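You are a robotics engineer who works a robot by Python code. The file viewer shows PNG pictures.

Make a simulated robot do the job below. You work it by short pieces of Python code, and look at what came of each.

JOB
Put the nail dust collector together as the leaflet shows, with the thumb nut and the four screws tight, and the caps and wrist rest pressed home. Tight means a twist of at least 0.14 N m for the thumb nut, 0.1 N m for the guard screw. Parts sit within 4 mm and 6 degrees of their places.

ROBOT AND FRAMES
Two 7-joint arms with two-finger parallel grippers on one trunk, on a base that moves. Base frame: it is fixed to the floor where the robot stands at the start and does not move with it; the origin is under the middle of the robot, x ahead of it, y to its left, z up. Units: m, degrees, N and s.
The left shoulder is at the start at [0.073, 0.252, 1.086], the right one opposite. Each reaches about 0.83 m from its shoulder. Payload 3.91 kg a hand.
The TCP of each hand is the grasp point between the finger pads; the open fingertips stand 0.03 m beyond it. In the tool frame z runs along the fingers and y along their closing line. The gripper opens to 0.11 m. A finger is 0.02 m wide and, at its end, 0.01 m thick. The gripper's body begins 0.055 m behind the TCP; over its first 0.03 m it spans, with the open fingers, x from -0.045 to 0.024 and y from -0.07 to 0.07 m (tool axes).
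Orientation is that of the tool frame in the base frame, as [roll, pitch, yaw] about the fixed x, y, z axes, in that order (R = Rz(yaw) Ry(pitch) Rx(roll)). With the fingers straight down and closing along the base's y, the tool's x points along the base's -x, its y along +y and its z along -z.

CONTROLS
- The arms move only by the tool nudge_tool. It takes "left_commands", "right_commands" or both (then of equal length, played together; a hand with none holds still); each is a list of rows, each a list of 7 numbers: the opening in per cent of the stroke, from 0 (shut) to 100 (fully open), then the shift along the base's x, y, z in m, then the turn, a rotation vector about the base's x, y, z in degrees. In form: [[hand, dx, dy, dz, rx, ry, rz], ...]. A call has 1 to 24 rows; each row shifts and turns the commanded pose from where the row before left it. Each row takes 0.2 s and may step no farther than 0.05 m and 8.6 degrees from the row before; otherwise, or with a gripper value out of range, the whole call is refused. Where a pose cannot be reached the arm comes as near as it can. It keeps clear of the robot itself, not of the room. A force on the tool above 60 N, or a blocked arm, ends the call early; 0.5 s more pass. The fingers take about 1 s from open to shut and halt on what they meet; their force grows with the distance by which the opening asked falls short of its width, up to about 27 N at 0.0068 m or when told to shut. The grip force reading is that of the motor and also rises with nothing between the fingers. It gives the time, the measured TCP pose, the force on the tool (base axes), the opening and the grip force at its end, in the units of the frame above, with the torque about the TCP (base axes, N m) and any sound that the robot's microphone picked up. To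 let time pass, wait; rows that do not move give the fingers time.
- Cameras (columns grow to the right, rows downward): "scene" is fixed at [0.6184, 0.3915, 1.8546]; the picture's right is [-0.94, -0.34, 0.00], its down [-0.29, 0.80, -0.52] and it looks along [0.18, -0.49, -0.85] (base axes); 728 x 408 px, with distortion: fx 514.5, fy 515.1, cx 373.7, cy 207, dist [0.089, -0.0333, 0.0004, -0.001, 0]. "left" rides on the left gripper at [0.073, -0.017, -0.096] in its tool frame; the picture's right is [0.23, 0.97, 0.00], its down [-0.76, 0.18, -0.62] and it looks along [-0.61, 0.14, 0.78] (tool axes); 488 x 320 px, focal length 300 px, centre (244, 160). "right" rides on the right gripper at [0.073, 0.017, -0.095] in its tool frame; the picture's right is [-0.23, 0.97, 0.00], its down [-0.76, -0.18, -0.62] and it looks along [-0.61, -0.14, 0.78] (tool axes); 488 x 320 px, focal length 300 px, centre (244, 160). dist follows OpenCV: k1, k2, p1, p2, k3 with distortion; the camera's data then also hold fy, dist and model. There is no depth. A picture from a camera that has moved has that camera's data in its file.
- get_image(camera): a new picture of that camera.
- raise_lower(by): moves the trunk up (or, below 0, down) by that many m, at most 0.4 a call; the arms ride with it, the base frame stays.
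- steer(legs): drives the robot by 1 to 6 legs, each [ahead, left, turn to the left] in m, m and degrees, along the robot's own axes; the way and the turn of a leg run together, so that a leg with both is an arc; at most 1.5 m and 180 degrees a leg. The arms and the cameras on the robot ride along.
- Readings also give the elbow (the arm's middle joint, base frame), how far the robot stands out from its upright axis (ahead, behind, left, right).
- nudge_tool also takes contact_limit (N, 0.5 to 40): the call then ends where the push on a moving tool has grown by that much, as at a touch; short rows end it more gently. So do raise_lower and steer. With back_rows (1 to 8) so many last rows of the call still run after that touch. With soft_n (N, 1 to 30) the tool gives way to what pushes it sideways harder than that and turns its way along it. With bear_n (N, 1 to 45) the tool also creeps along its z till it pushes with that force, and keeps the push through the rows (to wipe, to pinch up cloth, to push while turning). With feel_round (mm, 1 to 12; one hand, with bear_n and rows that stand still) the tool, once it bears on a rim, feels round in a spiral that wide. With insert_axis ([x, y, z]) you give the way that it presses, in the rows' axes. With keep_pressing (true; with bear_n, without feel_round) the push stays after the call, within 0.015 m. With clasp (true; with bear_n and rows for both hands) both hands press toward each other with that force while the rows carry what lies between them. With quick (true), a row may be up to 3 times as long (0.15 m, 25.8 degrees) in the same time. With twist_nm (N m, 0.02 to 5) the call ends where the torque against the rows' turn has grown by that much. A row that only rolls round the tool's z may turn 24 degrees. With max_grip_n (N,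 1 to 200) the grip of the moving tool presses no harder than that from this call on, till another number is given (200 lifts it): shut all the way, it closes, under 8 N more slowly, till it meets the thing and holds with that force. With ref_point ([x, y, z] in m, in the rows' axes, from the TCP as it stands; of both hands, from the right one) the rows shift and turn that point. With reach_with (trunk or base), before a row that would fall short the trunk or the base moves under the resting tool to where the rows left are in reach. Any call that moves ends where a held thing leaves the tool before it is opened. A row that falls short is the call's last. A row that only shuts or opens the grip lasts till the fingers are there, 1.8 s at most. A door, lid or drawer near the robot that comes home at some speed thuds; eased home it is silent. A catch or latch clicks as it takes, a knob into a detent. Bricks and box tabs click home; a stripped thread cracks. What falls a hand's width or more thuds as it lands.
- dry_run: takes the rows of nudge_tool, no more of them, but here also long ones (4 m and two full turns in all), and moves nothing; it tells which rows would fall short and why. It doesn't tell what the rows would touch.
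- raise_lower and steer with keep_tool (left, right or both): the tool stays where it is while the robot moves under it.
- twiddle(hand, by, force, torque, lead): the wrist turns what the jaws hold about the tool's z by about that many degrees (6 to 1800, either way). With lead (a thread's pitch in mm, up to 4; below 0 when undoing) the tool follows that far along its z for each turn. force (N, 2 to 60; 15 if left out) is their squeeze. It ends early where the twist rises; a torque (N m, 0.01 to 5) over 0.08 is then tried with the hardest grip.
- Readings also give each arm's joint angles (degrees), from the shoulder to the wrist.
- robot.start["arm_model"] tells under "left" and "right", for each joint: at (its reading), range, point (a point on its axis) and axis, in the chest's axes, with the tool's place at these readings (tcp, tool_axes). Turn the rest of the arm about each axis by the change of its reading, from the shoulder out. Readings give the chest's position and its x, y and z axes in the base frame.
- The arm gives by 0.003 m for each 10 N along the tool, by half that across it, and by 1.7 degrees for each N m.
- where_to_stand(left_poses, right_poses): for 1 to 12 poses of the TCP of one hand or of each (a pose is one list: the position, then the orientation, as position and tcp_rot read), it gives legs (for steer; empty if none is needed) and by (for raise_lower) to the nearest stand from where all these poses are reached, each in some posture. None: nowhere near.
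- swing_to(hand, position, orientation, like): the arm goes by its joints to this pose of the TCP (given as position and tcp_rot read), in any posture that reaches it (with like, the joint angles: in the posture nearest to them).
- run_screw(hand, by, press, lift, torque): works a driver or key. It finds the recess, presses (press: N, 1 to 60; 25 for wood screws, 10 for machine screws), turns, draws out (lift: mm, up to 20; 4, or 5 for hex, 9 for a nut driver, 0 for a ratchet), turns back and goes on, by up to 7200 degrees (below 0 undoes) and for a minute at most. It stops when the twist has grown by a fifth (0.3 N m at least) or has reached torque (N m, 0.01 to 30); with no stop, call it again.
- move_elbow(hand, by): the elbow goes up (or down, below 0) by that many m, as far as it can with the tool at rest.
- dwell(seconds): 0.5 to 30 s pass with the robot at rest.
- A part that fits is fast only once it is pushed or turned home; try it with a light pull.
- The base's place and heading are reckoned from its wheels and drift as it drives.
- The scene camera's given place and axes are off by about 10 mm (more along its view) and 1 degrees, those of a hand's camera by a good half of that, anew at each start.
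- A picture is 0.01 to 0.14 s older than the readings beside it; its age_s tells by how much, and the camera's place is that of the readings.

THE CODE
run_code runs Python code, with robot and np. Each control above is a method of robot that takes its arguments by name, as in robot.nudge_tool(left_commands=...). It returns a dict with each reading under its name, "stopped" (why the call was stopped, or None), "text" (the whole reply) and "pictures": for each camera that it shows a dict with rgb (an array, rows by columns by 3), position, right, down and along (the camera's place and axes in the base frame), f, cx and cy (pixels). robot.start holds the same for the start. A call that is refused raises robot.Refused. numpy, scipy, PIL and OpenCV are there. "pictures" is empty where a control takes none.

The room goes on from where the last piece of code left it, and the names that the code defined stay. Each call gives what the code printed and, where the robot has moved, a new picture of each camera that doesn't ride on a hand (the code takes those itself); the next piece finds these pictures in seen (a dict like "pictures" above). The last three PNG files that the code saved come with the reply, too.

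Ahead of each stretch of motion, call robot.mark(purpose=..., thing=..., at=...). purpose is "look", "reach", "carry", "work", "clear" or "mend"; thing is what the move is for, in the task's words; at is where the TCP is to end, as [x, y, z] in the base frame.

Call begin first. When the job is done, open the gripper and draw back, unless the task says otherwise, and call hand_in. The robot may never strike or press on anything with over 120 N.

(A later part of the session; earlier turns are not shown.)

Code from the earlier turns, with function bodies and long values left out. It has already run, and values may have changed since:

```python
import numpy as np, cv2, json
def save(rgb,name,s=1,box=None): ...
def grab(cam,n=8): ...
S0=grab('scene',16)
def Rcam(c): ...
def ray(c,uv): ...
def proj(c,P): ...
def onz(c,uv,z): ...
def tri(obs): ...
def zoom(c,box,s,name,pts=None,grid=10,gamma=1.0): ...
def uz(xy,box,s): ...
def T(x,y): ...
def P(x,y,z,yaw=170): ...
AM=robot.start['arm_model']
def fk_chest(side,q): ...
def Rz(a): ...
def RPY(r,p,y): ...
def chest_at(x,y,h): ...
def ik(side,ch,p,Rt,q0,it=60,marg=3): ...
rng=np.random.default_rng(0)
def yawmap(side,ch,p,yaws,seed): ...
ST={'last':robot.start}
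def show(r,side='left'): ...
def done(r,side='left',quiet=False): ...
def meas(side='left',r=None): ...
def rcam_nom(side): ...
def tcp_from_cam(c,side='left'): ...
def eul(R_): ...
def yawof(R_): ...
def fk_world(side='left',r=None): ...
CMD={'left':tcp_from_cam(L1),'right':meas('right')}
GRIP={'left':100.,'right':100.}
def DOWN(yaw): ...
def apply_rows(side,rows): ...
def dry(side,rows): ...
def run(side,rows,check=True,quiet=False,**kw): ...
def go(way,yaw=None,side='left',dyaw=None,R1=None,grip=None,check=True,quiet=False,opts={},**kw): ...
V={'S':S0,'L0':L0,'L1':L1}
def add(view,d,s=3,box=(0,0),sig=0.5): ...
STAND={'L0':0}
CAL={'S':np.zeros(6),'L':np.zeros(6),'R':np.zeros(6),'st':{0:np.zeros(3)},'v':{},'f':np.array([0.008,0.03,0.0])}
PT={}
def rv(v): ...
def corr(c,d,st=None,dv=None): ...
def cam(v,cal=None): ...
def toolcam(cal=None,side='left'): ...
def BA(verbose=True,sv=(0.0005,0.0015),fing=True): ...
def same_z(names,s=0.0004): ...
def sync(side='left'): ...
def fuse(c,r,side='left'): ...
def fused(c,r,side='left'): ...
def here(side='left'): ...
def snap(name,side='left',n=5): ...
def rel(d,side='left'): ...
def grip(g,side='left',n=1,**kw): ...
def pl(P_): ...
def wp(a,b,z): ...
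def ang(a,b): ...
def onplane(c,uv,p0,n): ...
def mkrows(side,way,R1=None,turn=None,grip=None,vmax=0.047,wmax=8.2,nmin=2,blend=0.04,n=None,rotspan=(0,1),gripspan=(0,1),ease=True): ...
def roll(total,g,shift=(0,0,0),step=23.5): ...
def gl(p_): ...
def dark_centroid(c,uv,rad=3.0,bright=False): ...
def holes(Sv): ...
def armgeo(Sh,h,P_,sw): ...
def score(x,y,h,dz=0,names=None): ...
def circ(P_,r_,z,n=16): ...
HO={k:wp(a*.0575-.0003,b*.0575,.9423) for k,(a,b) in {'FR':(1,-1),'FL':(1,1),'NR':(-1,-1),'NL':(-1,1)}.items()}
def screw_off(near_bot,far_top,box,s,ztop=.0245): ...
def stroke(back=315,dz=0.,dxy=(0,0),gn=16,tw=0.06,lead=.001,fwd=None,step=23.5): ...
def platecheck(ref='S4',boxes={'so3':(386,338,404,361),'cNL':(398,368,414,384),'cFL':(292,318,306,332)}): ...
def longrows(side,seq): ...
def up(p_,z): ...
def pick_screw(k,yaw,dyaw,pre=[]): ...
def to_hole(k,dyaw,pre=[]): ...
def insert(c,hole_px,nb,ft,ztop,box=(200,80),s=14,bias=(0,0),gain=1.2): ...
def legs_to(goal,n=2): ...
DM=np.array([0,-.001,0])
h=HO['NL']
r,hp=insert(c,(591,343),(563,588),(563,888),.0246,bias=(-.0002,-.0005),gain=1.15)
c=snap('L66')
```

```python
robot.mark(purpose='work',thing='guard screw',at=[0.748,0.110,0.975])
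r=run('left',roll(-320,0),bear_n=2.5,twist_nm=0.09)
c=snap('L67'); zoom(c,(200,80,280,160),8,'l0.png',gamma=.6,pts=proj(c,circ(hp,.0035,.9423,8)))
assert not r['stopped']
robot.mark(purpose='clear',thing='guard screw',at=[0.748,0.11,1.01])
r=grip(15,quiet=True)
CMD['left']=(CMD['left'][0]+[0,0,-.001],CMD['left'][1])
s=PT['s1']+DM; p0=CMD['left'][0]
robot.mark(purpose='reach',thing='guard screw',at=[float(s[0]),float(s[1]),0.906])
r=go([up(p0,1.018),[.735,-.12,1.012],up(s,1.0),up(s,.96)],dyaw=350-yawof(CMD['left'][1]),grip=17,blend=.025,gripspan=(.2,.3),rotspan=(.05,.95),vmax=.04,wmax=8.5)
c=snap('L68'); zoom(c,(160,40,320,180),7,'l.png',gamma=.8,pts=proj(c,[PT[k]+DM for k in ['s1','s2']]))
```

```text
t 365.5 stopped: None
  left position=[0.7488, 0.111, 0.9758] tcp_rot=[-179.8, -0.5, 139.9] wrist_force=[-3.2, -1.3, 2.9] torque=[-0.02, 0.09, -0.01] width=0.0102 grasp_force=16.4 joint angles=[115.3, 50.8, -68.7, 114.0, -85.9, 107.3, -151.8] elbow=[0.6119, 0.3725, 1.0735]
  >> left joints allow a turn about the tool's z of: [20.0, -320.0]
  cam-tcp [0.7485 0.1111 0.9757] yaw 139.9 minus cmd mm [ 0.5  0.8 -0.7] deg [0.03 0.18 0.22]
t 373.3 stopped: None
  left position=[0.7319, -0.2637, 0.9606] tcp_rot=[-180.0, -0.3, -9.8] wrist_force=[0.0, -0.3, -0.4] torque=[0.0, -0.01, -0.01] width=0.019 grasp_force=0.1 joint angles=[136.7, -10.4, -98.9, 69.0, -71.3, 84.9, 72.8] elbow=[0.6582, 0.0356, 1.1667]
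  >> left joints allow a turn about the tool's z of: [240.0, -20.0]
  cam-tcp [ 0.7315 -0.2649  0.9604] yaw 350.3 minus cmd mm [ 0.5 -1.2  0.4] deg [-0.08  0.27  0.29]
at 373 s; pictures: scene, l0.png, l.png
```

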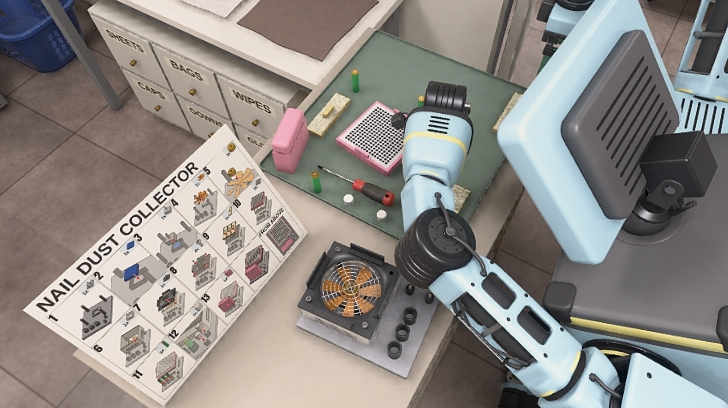

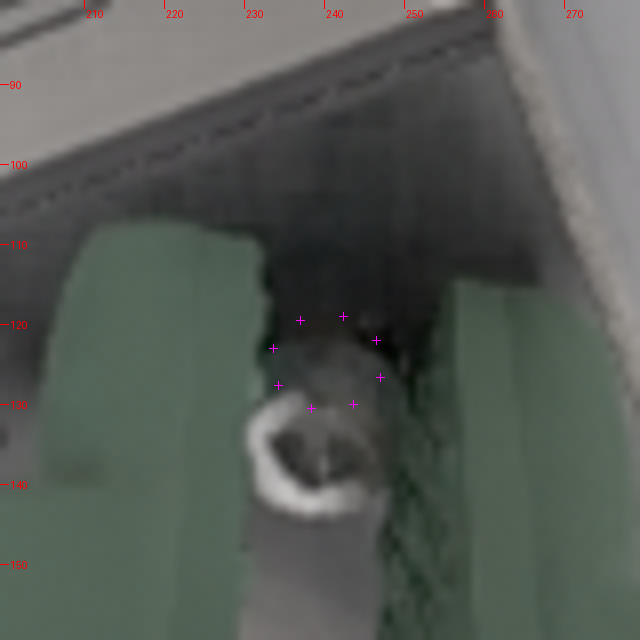

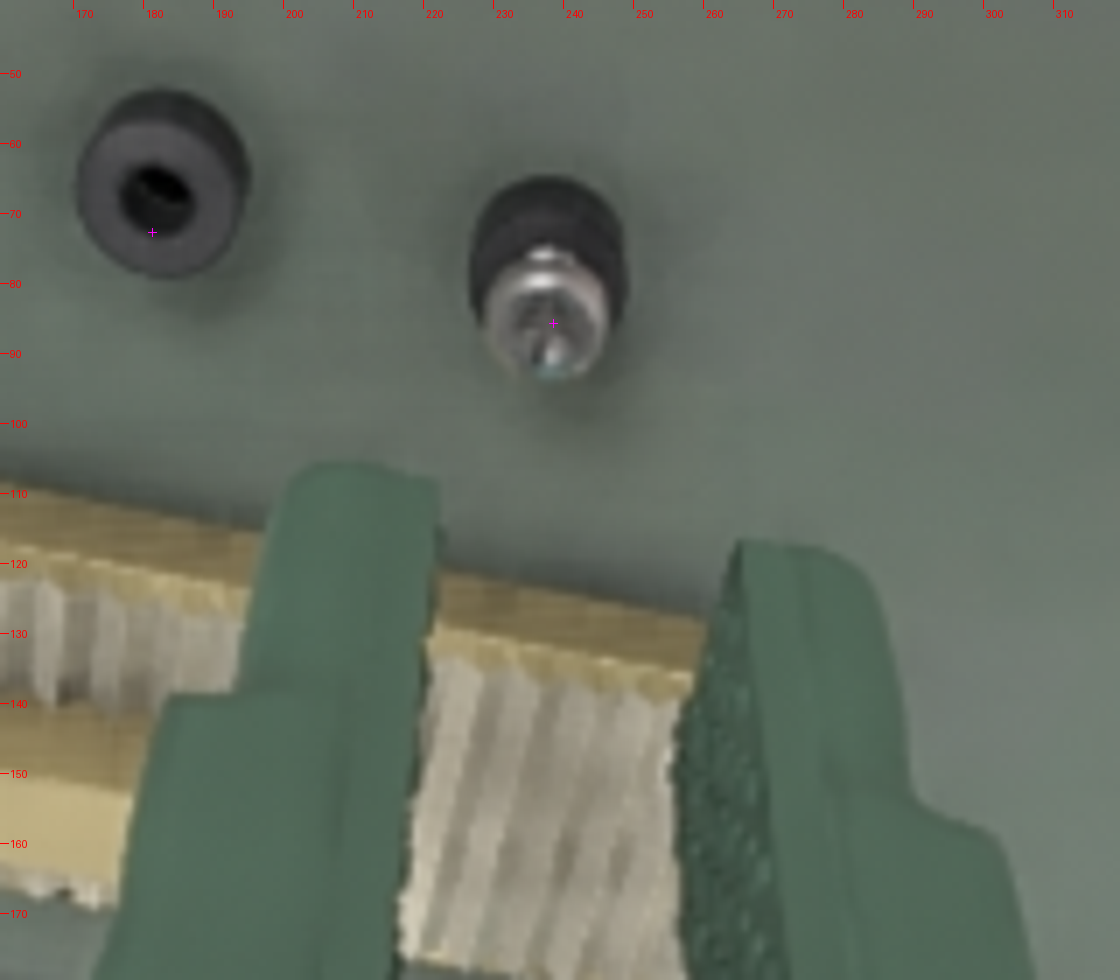

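```python
s=onz(c,uz((546,331),(160,40),7),.8810); print(s)
e=here()[0]-CMD['left'][0]
r=go(up(s-.6*e,.9058),yaw=350,vmax=.015)
r=grip(0,max_grip_n=20)
c=snap('L69'); zoom(c,(200,90,280,170),8,'l0.png',gamma=.8,pts=proj(toolcam(),[[0,0,z] for z in (.02,.025,.03,.035)]))
assert .009<r['left_width']<.0115
HO['NR']=wp(-.0575,-.0575+.0012,.9423)
r=to_hole('NR',85)
c=snap('L70'); zoom(c,(200,80,280,160),14,'l.png',gamma=.6,pts=proj(c,circ(HO['NR'],.0035,.9423,8)))
```

```text
[ 0.7309 -0.263   0.881 ]
t 375.3 stopped: None
  left position=[0.73, -0.2634, 0.9059] tcp_rot=[180.0, 0.3, -9.7] wrist_force=[-0.3, 0.4, 0.8] torque=[-0.01, -0.03, -0.01] width=0.019 grasp_force=0.1 joint angles=[131.8, -10.4, -102.3, 70.5, -74.6, 80.4, 73.6] elbow=[0.6685, 0.0357, 1.1393]
  >> left joints allow a turn about the tool's z of: [240.0, -70.0]
  cam-tcp [ 0.7308 -0.2636  0.9057] yaw 350.2 minus cmd mm [ 0.2 -1.4 -0.1] deg [0.01 0.33 0.22]
t 376.4 stopped: None
  left position=[0.7301, -0.2634, 0.9058] tcp_rot=[180.0, 0.3, -9.7] wrist_force=[0.4, 0.6, -0.4] torque=[-0.01, 0.02, 0.01] width=0.0101 grasp_force=16.4 joint angles=[131.8, -10.4, -102.3, 70.5, -74.6, 80.4, 73.6] elbow=[0.6685, 0.0357, 1.1393]
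  >> left joints allow a turn about the tool's z of: [240.0, -70.0]
  cam-tcp [ 0.7308 -0.2636  0.9056] yaw 350.2 minus cmd mm [ 0.3 -1.4 -0.2] deg [0.01 0.33 0.22]
t 380.0 stopped: None
  left position=[0.7407, -0.0032, 0.9945] tcp_rot=[180.0, 0.5, 75.0] wrist_force=[0.1, -0.5, -0.6] torque=[-0.02, 0.0, -0.01] width=0.0101 grasp_force=16.1 joint angles=[146.6, 33.7, -104.1, 108.8, -69.4, 83.8, 151.5] elbow=[0.6396, 0.2882, 1.2059]
  >> left joints allow a turn about the tool's z of: [330.0, -20.0]
  cam-tcp [ 0.74   -0.0041  0.9943] yaw 75.1 minus cmd mm [ 2.2 -0.4  0.3] deg [-0.41  0.09  0.06]
at 380 s; pictures: scene, l0.png, l.png
```

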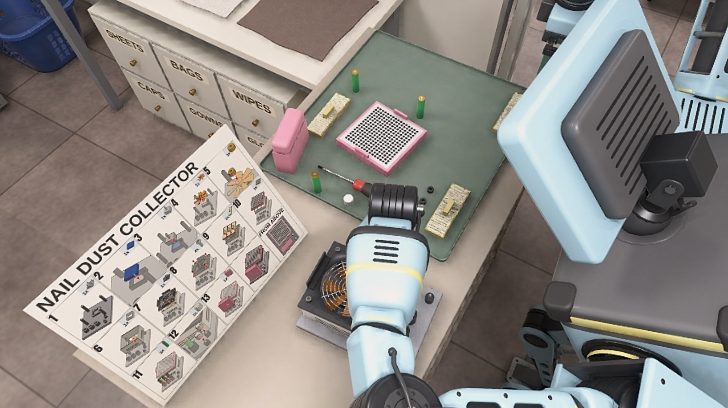

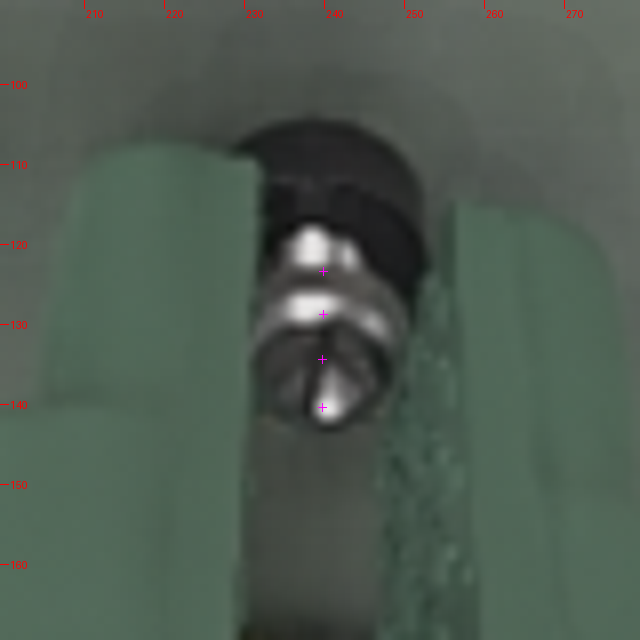

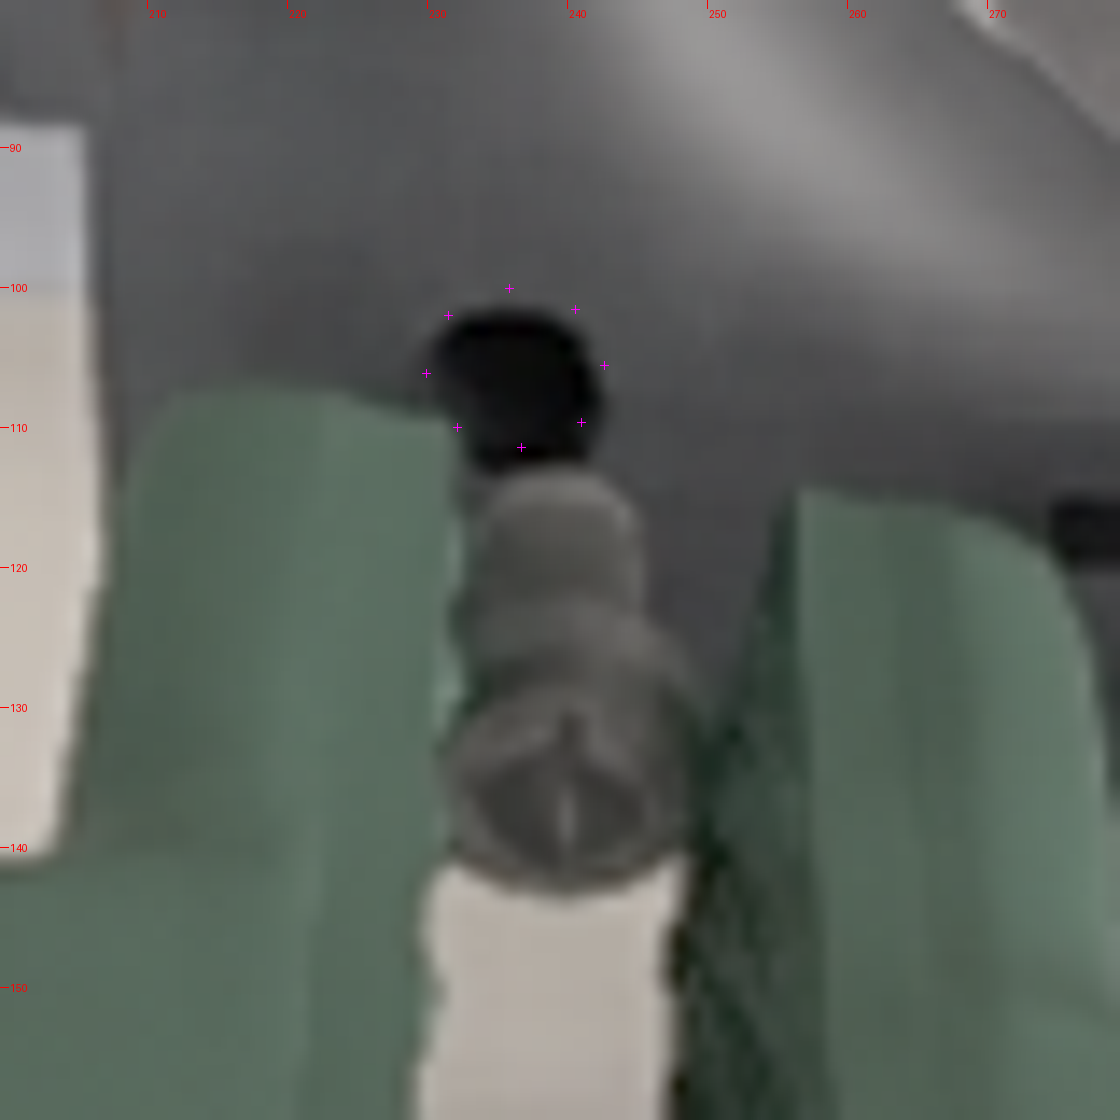

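```python
so,dd=screw_off((563,598),(563,898),(200,80),14,.0244)
hp=onz(c,uz((509,392),(200,80),14),.9423); tp=c['tcp'][0]+c['tcp'][1]@np.r_[so[:2],.041]; d=(hp-tp)[:2]+[0,-.0005]; print(so,hp,d)
e=(here()[0]-CMD['left'][0])[:2]; dd_=d+.35*e
r=run('left',[[0,float(dd_[0]),float(dd_[1]),-.003,0,0,0],[0,0,0,-.003,0,0,0],[0,0,0,-.0015,0,0,0]])
c=snap('L71'); zoom(c,(200,80,280,160),14,'l.png',gamma=.6,pts=proj(c,circ(hp,.0035,.9423,8)))
print(hp-(c['tcp'][0]+c['tcp'][1]@np.r_[so[:2],.041]))
```

```text
[-0.0003 -0.      0.0266] [ 0.7375 -0.0047  0.9423] [-0.0023 -0.0005]
t 380.9 stopped: None
  left position=[0.7359, -0.0041, 0.9868] tcp_rot=[180.0, 0.5, 74.9] wrist_force=[0.4, 0.3, 0.7] torque=[0.0, 0.05, 0.02] width=0.0101 grasp_force=16.0 joint angles=[146.0, 33.8, -104.4, 109.7, -70.2, 83.0, 152.2] elbow=[0.6392, 0.2888, 1.2005]
  >> left joints allow a turn about the tool's z of: [330.0, -20.0]
  cam-tcp [ 0.7369 -0.0047  0.986 ] yaw 75.0 minus cmd mm [ 0.6 -0.4 -0.5] deg [-0.39  0.12 -0.  ]
[ 0.0008  0.0006 -0.0027]
at 381 s; pictures: scene, l.png
```

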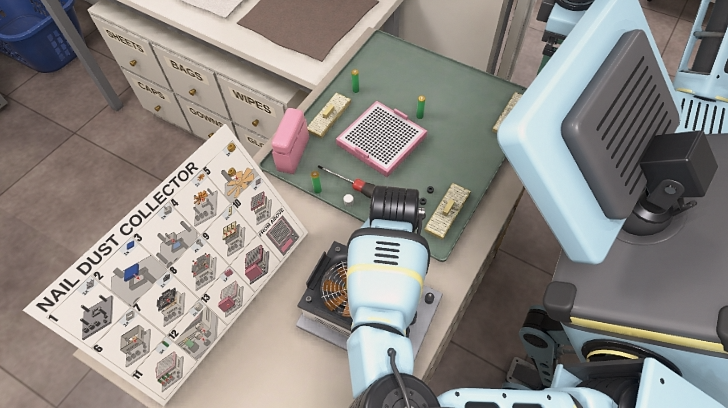

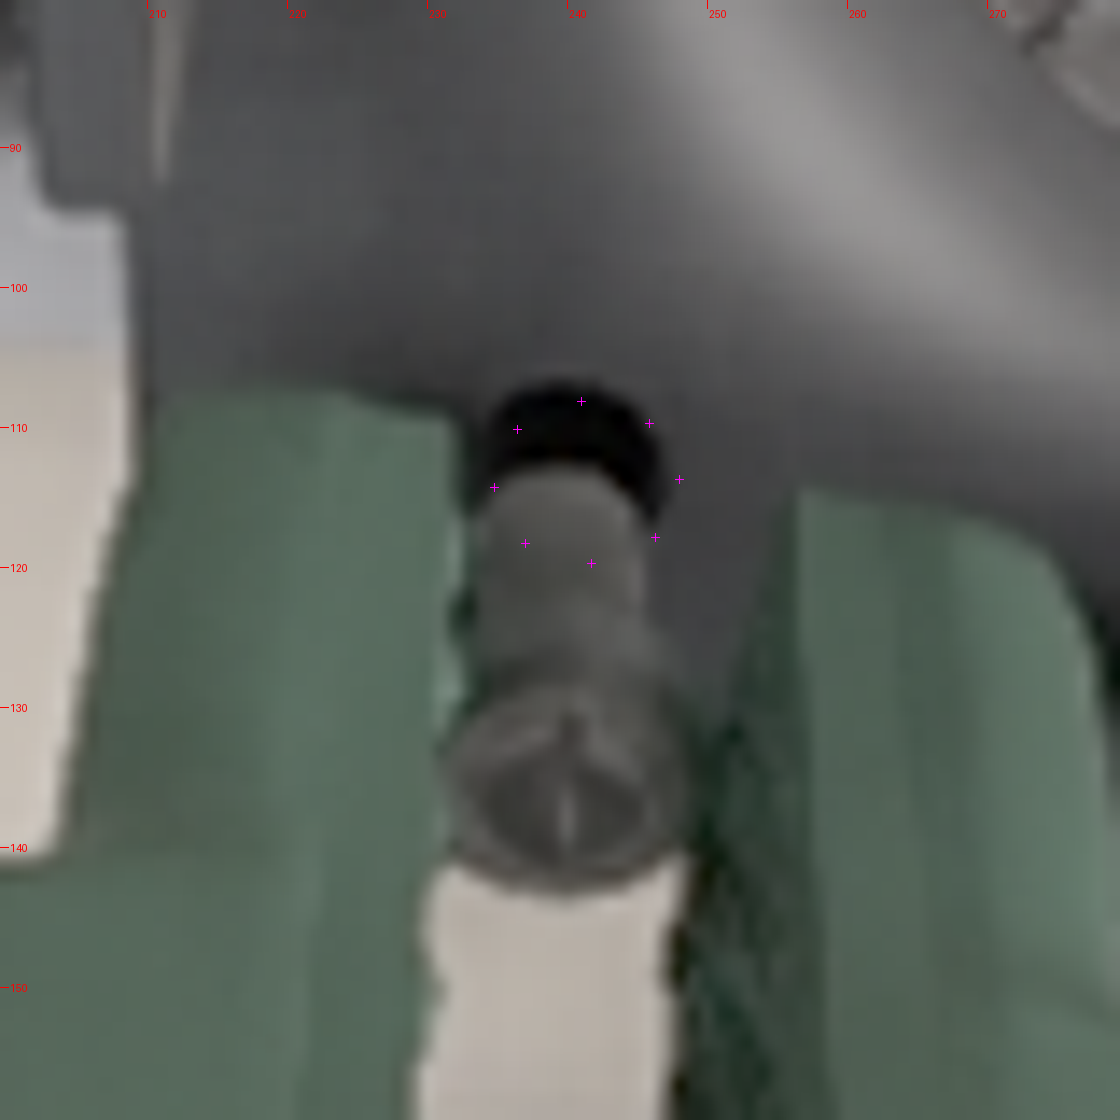

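```python
r=run('left',[[0,.0005,.0005,-.002,0,0,0]]+[[0,0,0,-.002,0,0,0]]*6,contact_limit=2.5)
z=here()[0][2]
if z<.9775:
    robot.mark(purpose='work',thing='guard screw',at=[0.738,-0.004,0.975])
    r=run('left',roll(-300,0),bear_n=2.5,twist_nm=0.09)
c=snap('L72'); zoom(c,(200,80,280,160),8,'l.png',gamma=.6,pts=proj(c,circ(hp,.0035,.9423,8)))
```

```text
t 382.8 stopped: stopped in row 7 (left hand): the force on the tool changed by as much as was asked; the commanded pose now lies on the row's line, as far along as the tool got
  left position=[0.7369, -0.0035, 0.9765] tcp_rot=[179.9, 0.5, 74.9] wrist_force=[-0.1, -0.2, -0.8] torque=[-0.02, -0.02, 0.03] width=0.0101 grasp_force=15.8 joint angles=[145.0, 34.0, -105.0, 110.2, -71.5, 82.0, 152.6] elbow=[0.6463, 0.2884, 1.1961]
  >> left joints allow a turn about the tool's z of: [330.0, -20.0] | stopped in row 7 (left hand): the force on the tool changed by as much as was asked; the commanded pose now lies on the row's line, as far along as the tool got
  cam-tcp [ 0.7373 -0.0042  0.9758] yaw 75.0 minus cmd mm [ 0.5 -0.3  3.3] deg [-0.44  0.05  0.02]
t 386.8 stopped: None
  left position=[0.7368, -0.0049, 0.9744] tcp_rot=[179.9, 0.3, 134.9] wrist_force=[-3.3, -1.0, 1.5] torque=[-0.01, 0.08, -0.01] width=0.0101 grasp_force=15.7 joint angles=[123.2, 34.5, -78.7, 110.4, -83.8, 100.8, -143.1] elbow=[0.6664, 0.2906, 1.103]
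  >> left joints allow a turn about the tool's z of: [30.0, -320.0]
  cam-tcp [ 0.7369 -0.0046  0.9747] yaw 135.0 minus cmd mm [-0.4 -0.4 -1.1] deg [ 0.01  0.14 -0.  ]
at 387 s; pictures: scene, l.png
```

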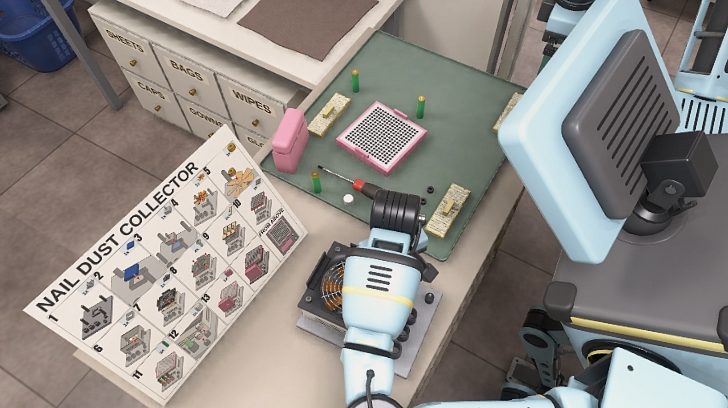

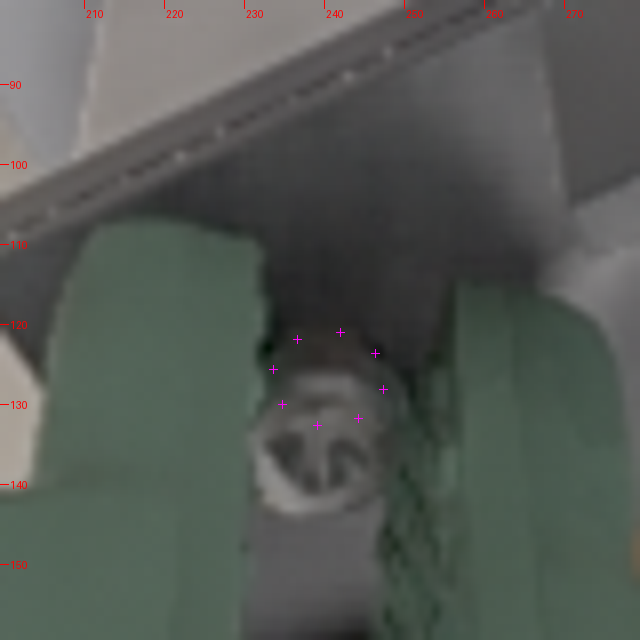

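```python
zoom(S0,(310,158,402,212),14,'a.png',grid=5,gamma=.8)
zoom(V['L8'],(25,80,200,140),8,'b.png',gamma=.7)
cs=cam('S'); c8=cam('L8')
print(PT['drvT'],tri([(c8,uz((467,327),(0,0),3)),(cs,T(518,810))]))
zoom(V['L7'],(335,195,400,245),14,'c.png',gamma=.7)
```

```text
[ 0.9993 -0.2354  0.8682] (array([ 0.9006, -0.2172,  0.8764]), [0.0009483122527576705, 0.0009483122527577678])
at 387 s; pictures: a.png, b.png, c.png
```

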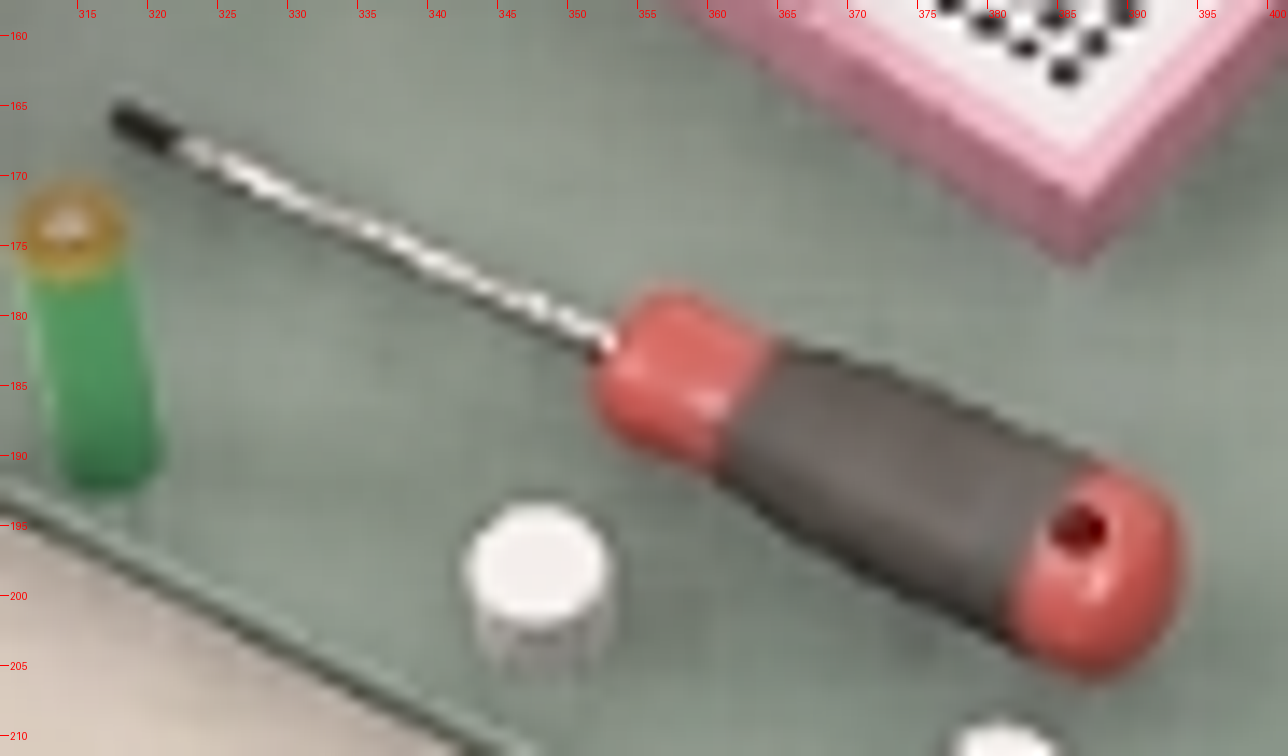

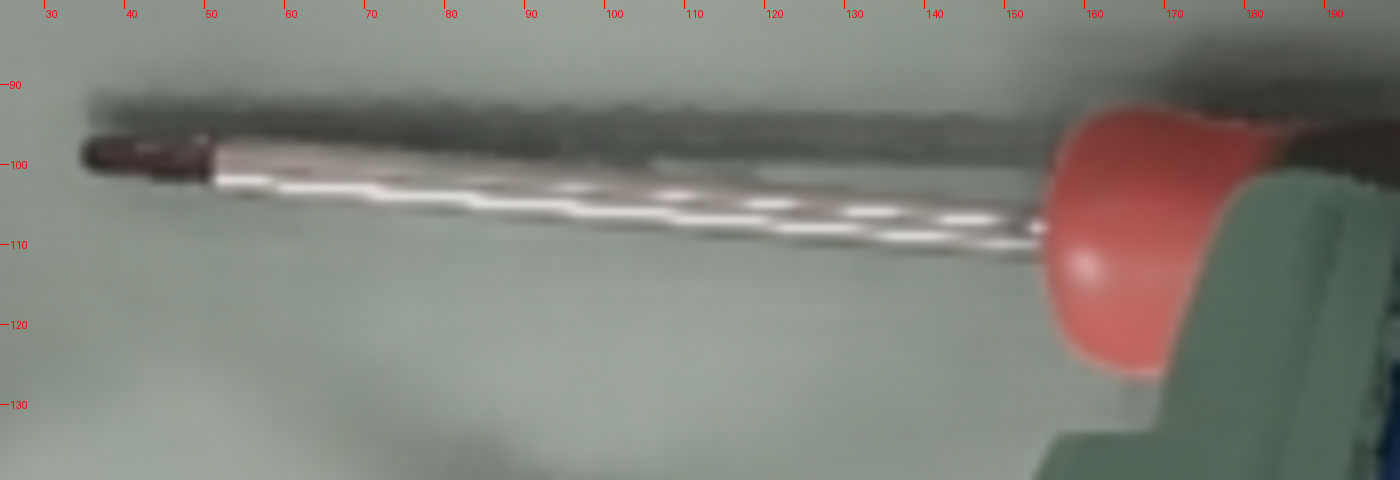

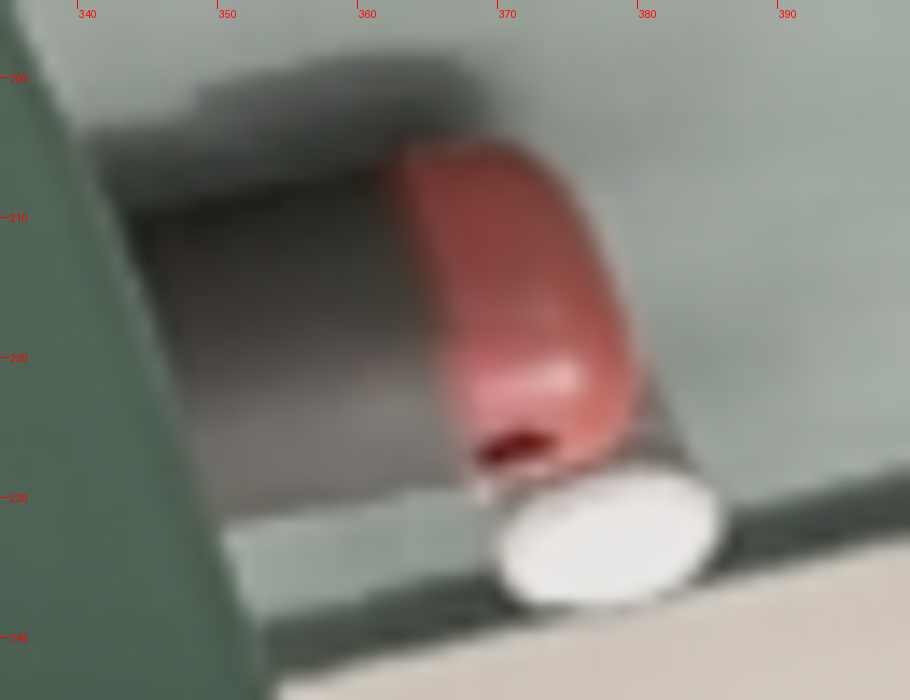

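```python
bb=(310,158)
tipD=np.array([.9993,-.2354,.8672]); jD=np.array([.9006,-.2172,.8752]); aD=(jD-tipD)/np.linalg.norm(jD-tipD); print(aD,np.degrees(np.arctan2(-aD[1],-aD[0])),np.degrees(np.arcsin(aD[2])))
def prof(c,uv):
    d=ray(c,uv); n=np.cross(d,aD); n/=np.linalg.norm(n); rad=(c['position']-tipD)@n
    A=np.stack([aD,-d,n],1); s=np.linalg.solve(A,c['position']-tipD); return round(s[0]*1e3,1),round(rad*1e3,1)
for a,b_ in [((690,288),(622,441)),((775,341),(716,465)),((890,372),(815,540)),((1000,415),(925,600)),((1095,462),(1020,648)),((1140,475),(1075,678)),((1183,560),(1170,600))]:
    print(prof(cs,uz(a,bb,14)),prof(cs,uz(b_,bb,14)))
c=cam(V['L63']); print('L63',[prof(c,uz(x,(0,0),3)) for x in [(963,12),(1128,0),(1050,86)]])
c=cam('L7'); print('L7',[prof(c,uz(x,(335,195),14)) for x in [(150,215),(225,527),(400,150),(480,487),(612,300)]])
print('L8',[prof(c8,uz(x,(25,80),8)) for x in [(1140,103),(1150,378),(1260,124),(1043,232),(80,155),(215,165)]])
```

```text
[-0.9803  0.1808  0.0795] -10.447817549473918 4.557403139213021
(np.float64(108.8), np.float64(-13.1)) (np.float64(108.7), np.float64(14.2))
(np.float64(126.2), np.float64(-10.8)) (np.float64(125.5), np.float64(11.5))
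(np.float64(146.7), np.float64(-13.6)) (np.float64(146.6), np.float64(16.0))
(np.float64(166.9), np.float64(-14.4)) (np.float64(168.0), np.float64(17.6))
(np.float64(184.9), np.float64(-13.6)) (np.float64(186.1), np.float64(18.4))
(np.float64(192.7), np.float64(-14.6)) (np.float64(196.6), np.float64(19.1))
(np.float64(205.0), np.float64(-5.0)) (np.float64(205.7), np.float64(1.7))
L63 [(np.float64(196.5), np.float64(19.6)), (np.float64(186.1), np.float64(-12.5)), (np.float64(205.7), np.float64(-4.0))]
L7 [(np.float64(163.5), np.float64(-15.1)), (np.float64(162.9), np.float64(16.1)), (np.float64(188.3), np.float64(-16.8)), (np.float64(187.1), np.float64(16.4)), (np.float64(203.6), np.float64(1.2))]
L8 [(np.float64(110.9), np.float64(-13.4)), (np.float64(113.2), np.float64(14.5)), (np.float64(123.3), np.float64(-12.3)), (np.float64(101.1), np.float64(0.4)), (np.float64(-0.9), np.float64(0.5)), (np.float64(13.6), np.float64(0.4))]
at 387 s; pictures: none, as the robot has not moved
```

```python
tipD=np.array([.9993,-.2354,.8672]); aD=np.array([-.978,.193,.073]); aD/=np.linalg.norm(aD)
xr=-aD; yr=np.cross([0,0,-1.],xr); yr/=np.linalg.norm(yr); zr=np.cross(xr,yr); RP=np.stack([xr,yr,zr],1); print(eul(RP))
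SG=.127; ZG=.021
PP=tipD+SG*aD-ZG*zr; print(PP)
CMD['right']=meas('right'); GRIP['right']=100.
for tn in (174,-186):
    rows=mkrows('right',[[.80,-.28,1.08],PP-.08*zr,PP],turn=[0,0,tn],grip=34); print(tn,dry('right',rows)[:400])
AL=-105.; u=np.array([np.cos(np.radians(AL)),np.sin(np.radians(AL)),0]); RH=np.array([.77,-.21,1.105]); AX=RH-[0,0,ZG]
SL=.174; LH=AX-(SL-SG)*u; print(LH)
def RL(sgn):
    x=sgn*np.cross([0,0,1.],u); return np.stack([x,np.cross(u,x),u],1)
p0=CMD['left'][0]
for sgn in (1,-1):
    rows=mkrows('left',[up(p0,1.04),LH-.11*u],R1=RL(sgn),rotspan=(.3,1)); print(sgn,RL(sgn)[:,0],len(rows),dry('left',rows)[:300])
rw=robot.where_to_stand(left_poses=[list(LH)+list(eul(RL(-1)))],right_poses=[list(PP)+list(eul(RP)),list(RH)+[180,0,AL]]); print(rw['text'])
```

```text
[180.       4.1883 -11.1634]
[ 0.8765 -0.2112  0.8974]
174 right hand would fall short: row 6, 7, 8, 9, 10, 11, 12, 13 (row 6: joint 2 at its end (1 is at the shoulder); short by 0.025 m and 9.0 degrees; another posture of the arm reaches the last pose; with reach_with the robot looks for a place from which the rows are in reach)
-186 right hand would fall short: row 6, 7, 8, 9, 10, 11, 12, 13, 14 (row 6: joint 2 at its end (1 is at the shoulder); short by 0.004 m and 1.0 degrees; another posture of the arm reaches the last pose; with reach_with the robot looks for a place from which the rows are in reach)
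[ 0.7822 -0.1646  1.084 ]
1 [ 0.9659 -0.2588  0.    ] 32 left hand would fall short: row 8, 9, 10, 11, 12, 13, 14, 15, 16 (row 8: joint 7 at its end (1 is at the shoulder); short by 0.003 m and 4.0 degrees; another posture of the arm reaches the last pose; with reach_with the robot looks for a place from which the rows are in reach)
-1 [-0.9659  0.2588 -0.    ] 20 every row is in reach
legs: [[0.0, 0.075, 0.0]]
by: 0.0
at 387 s; pictures: scene
```

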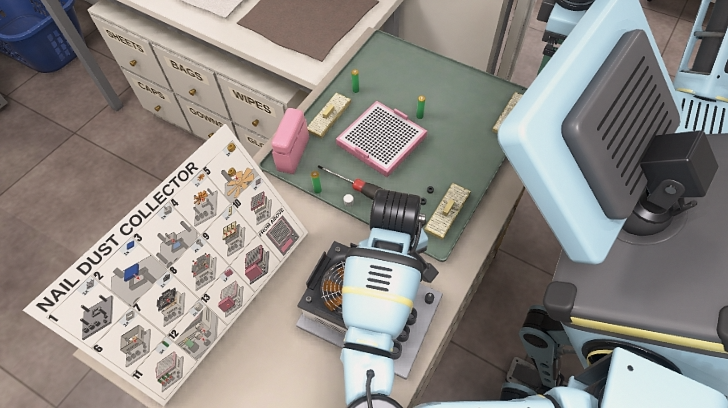

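```python
for nm,a in {'L':dict(left_poses=[list(LH)+list(eul(RL(-1)))]),'pick':dict(right_poses=[list(PP)+list(eul(RP))]),'hand':dict(right_poses=[list(RH)+[180,0,AL]])}.items():
    print(nm,robot.where_to_stand(**a)['text'].replace('\n',' '))
r_=ST['last']; CH=(np.array(r_['chest position']),np.array(r_['chest axes']).T)
def sols(side,p_,R_,n=30):
    lo,hi=np.array(AM[side]['range']).T; out=[]
    for i in range(n):
        q,e=ik(side,CH,p_,R_,rng.uniform(lo,hi),it=80)
        if e<1e-3:
            el=CH[0]+CH[1]@fk_chest(side,q)[2][3]; out.append((q,el,np.minimum(q-lo,hi-q).min()))
    out.sort(key=lambda o:-o[2]); return out
for nm,(p_,R_) in {'pick':(PP,RP),'hand':(RH,DOWN(AL))}.items():
    print(nm)
    for q,el,m in sols('right',p_,R_)[:8]: print(np.round(q),el,round(m))
```

```text
L legs: [] by: 0.0
pick legs: [[0.0, 0.0, 15.0]] by: -0.1
hand legs: [] by: 0.1
pick
[ 126.    8. -100.   57.  103.  -88. -127.] [ 0.6438 -0.3988  1.1086] 27
[ 124.    9.  -96.   57.   99.  -90. -126.] [ 0.6442 -0.4     1.0991] 25
[122.   9. -92.  57. -84.  91.  54.] [ 0.6444 -0.4006  1.0914] 24
[ 118.    9.  -83.   57.   87.  -96. -126.] [ 0.6442 -0.3999  1.0696] 19
[ 116.    8.  -78.   57.   83.  -99. -126.] [ 0.6439 -0.3981  1.0594] 16
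[ 110.    6.  -66.   57. -109.  105.   52.] [ 0.6419 -0.3889  1.0319] 10
[ 108.    6.  -63.   57.   68. -107. -128.] [ 0.6411 -0.3857  1.0251] 8
[ 108.    5.  -61.   57.   67. -107. -128.] [ 0.6408 -0.3842  1.0225] 8
hand
[150.  19. -95.  82. 117. -98. -16.] [ 0.5908 -0.4549  1.2391] 17
[ 160.   17. -110.   82.  -52.   89.  158.] [ 0.5672 -0.4422  1.2816] 10
[ 140.   19.  -81.   82.  107. -107.  -12.] [ 0.6105 -0.4552  1.1967] 8
[148.  19. -93.  82. -65.  99. 165.] [ 0.5942 -0.4558  1.2324] 7
[147.  19. -91.  82. -66. 101. 165.] [ 0.5967 -0.4562  1.2271] 7
[ 135.   18.  -74.   82.  102. -112.  -11.] [ 0.6195 -0.451   1.1744] 3
[ 135.   18.  -74.   82.  102. -112.  -11.] [ 0.6195 -0.4509  1.1744] 3
[ 135.   18.  -74.   82.  102. -112.  -11.] [ 0.6195 -0.4509  1.1743] 3
at 387 s; pictures: scene
```

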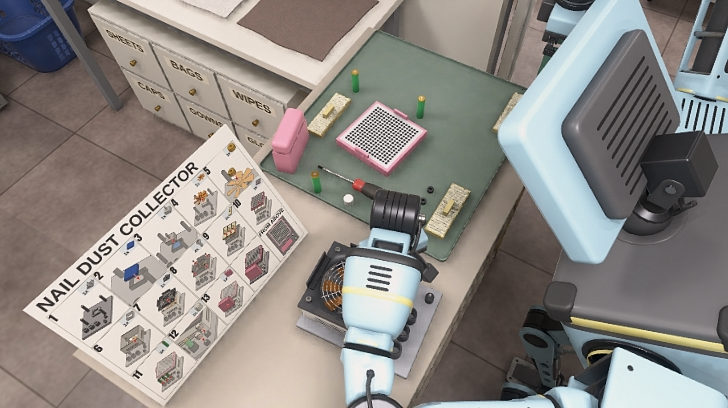

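```python
robot.mark(purpose='clear',thing='guard screw',at=[0.738,-0.004,1.04])
r=grip(15,quiet=True)
p0=CMD['left'][0]; LPRE=LH-.16*u
robot.mark(purpose='reach',thing='screwdriver',at=[float(x) for x in LH])
r=go([up(p0,1.06),LPRE],R1=RL(-1),grip=47,rotspan=(.28,1),gripspan=(.3,.9),blend=.02)
HOV=PP-.13*zr
robot.mark(purpose='reach',thing='screwdriver',at=[float(x) for x in PP])
q,e=ik('right',CH,HOV,RP,[140,10,-98,60,110,-92,-120]); print(np.round(q),e)
r=done(robot.swing_to(hand='right',position=[float(x) for x in HOV],orientation=[float(x) for x in eul(RP)],like=[float(x) for x in q]),'both')
CMD['right']=(HOV.copy(),RP.copy())
c=snap('R1','right'); c=corr(c,CAL['R']); zoom(c,(0,0,488,320),3,'r.png',grid=20,pts=proj(c,[PT[k] for k in ['cap2','s1','s2','s3','s4','grNL','grNR','pin1','pin2','cNR']]+[tipD+s*aD for s in (.1,.127,.205)]))
c=snap('L73'); zoom(c,(0,0,488,320),2,'l.png',grid=20)
```

```text
t 391.8 stopped: None
  left position=[0.8253, -0.0098, 1.0833] tcp_rot=[-90.1, -0.1, 165.0] wrist_force=[0.3, -0.4, 0.2] torque=[0.04, 0.02, -0.01] width=0.052 grasp_force=0.1 joint angles=[96.5, 41.8, -51.2, 84.8, -29.1, 68.1, -159.1] elbow=[0.6242, 0.3372, 0.9915]
  >> left joints allow a turn about the tool's z of: [30.0, -360.0]
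  cam-tcp [ 0.8248 -0.011   1.0833] yaw 164.9 minus cmd mm [ 1.2 -1.  -0.7] deg [ 0.15  0.16 -0.07]
[ 137.    4.  -99.   45.  111.  -99. -133.] 1.5094832815274058e-05
t 398.0 stopped: None
  left position=[0.8245, -0.0096, 1.0841] tcp_rot=[-90.3, -0.1, 165.1] wrist_force=[-0.2, -0.8, -1.2] torque=[0.0, 0.0, 0.02] width=0.052 grasp_force=0.1 joint angles=[96.8, 42.0, -51.7, 84.8, -28.8, 67.9, -159.3] elbow=[0.6251, 0.334, 0.994]
  right position=[0.8857, -0.2141, 1.0272] tcp_rot=[-179.8, 4.2, -11.1] wrist_force=[0.9, 0.1, 0.3] torque=[0.01, -0.02, -0.03] width=0.1101 grasp_force=0.0 joint angles=[135.1, 4.4, -93.1, 45.8, 104.8, -101.2, -131.6] elbow=[0.6402, -0.3735, 1.166]
at 398 s; pictures: scene, r.png, l.png
```

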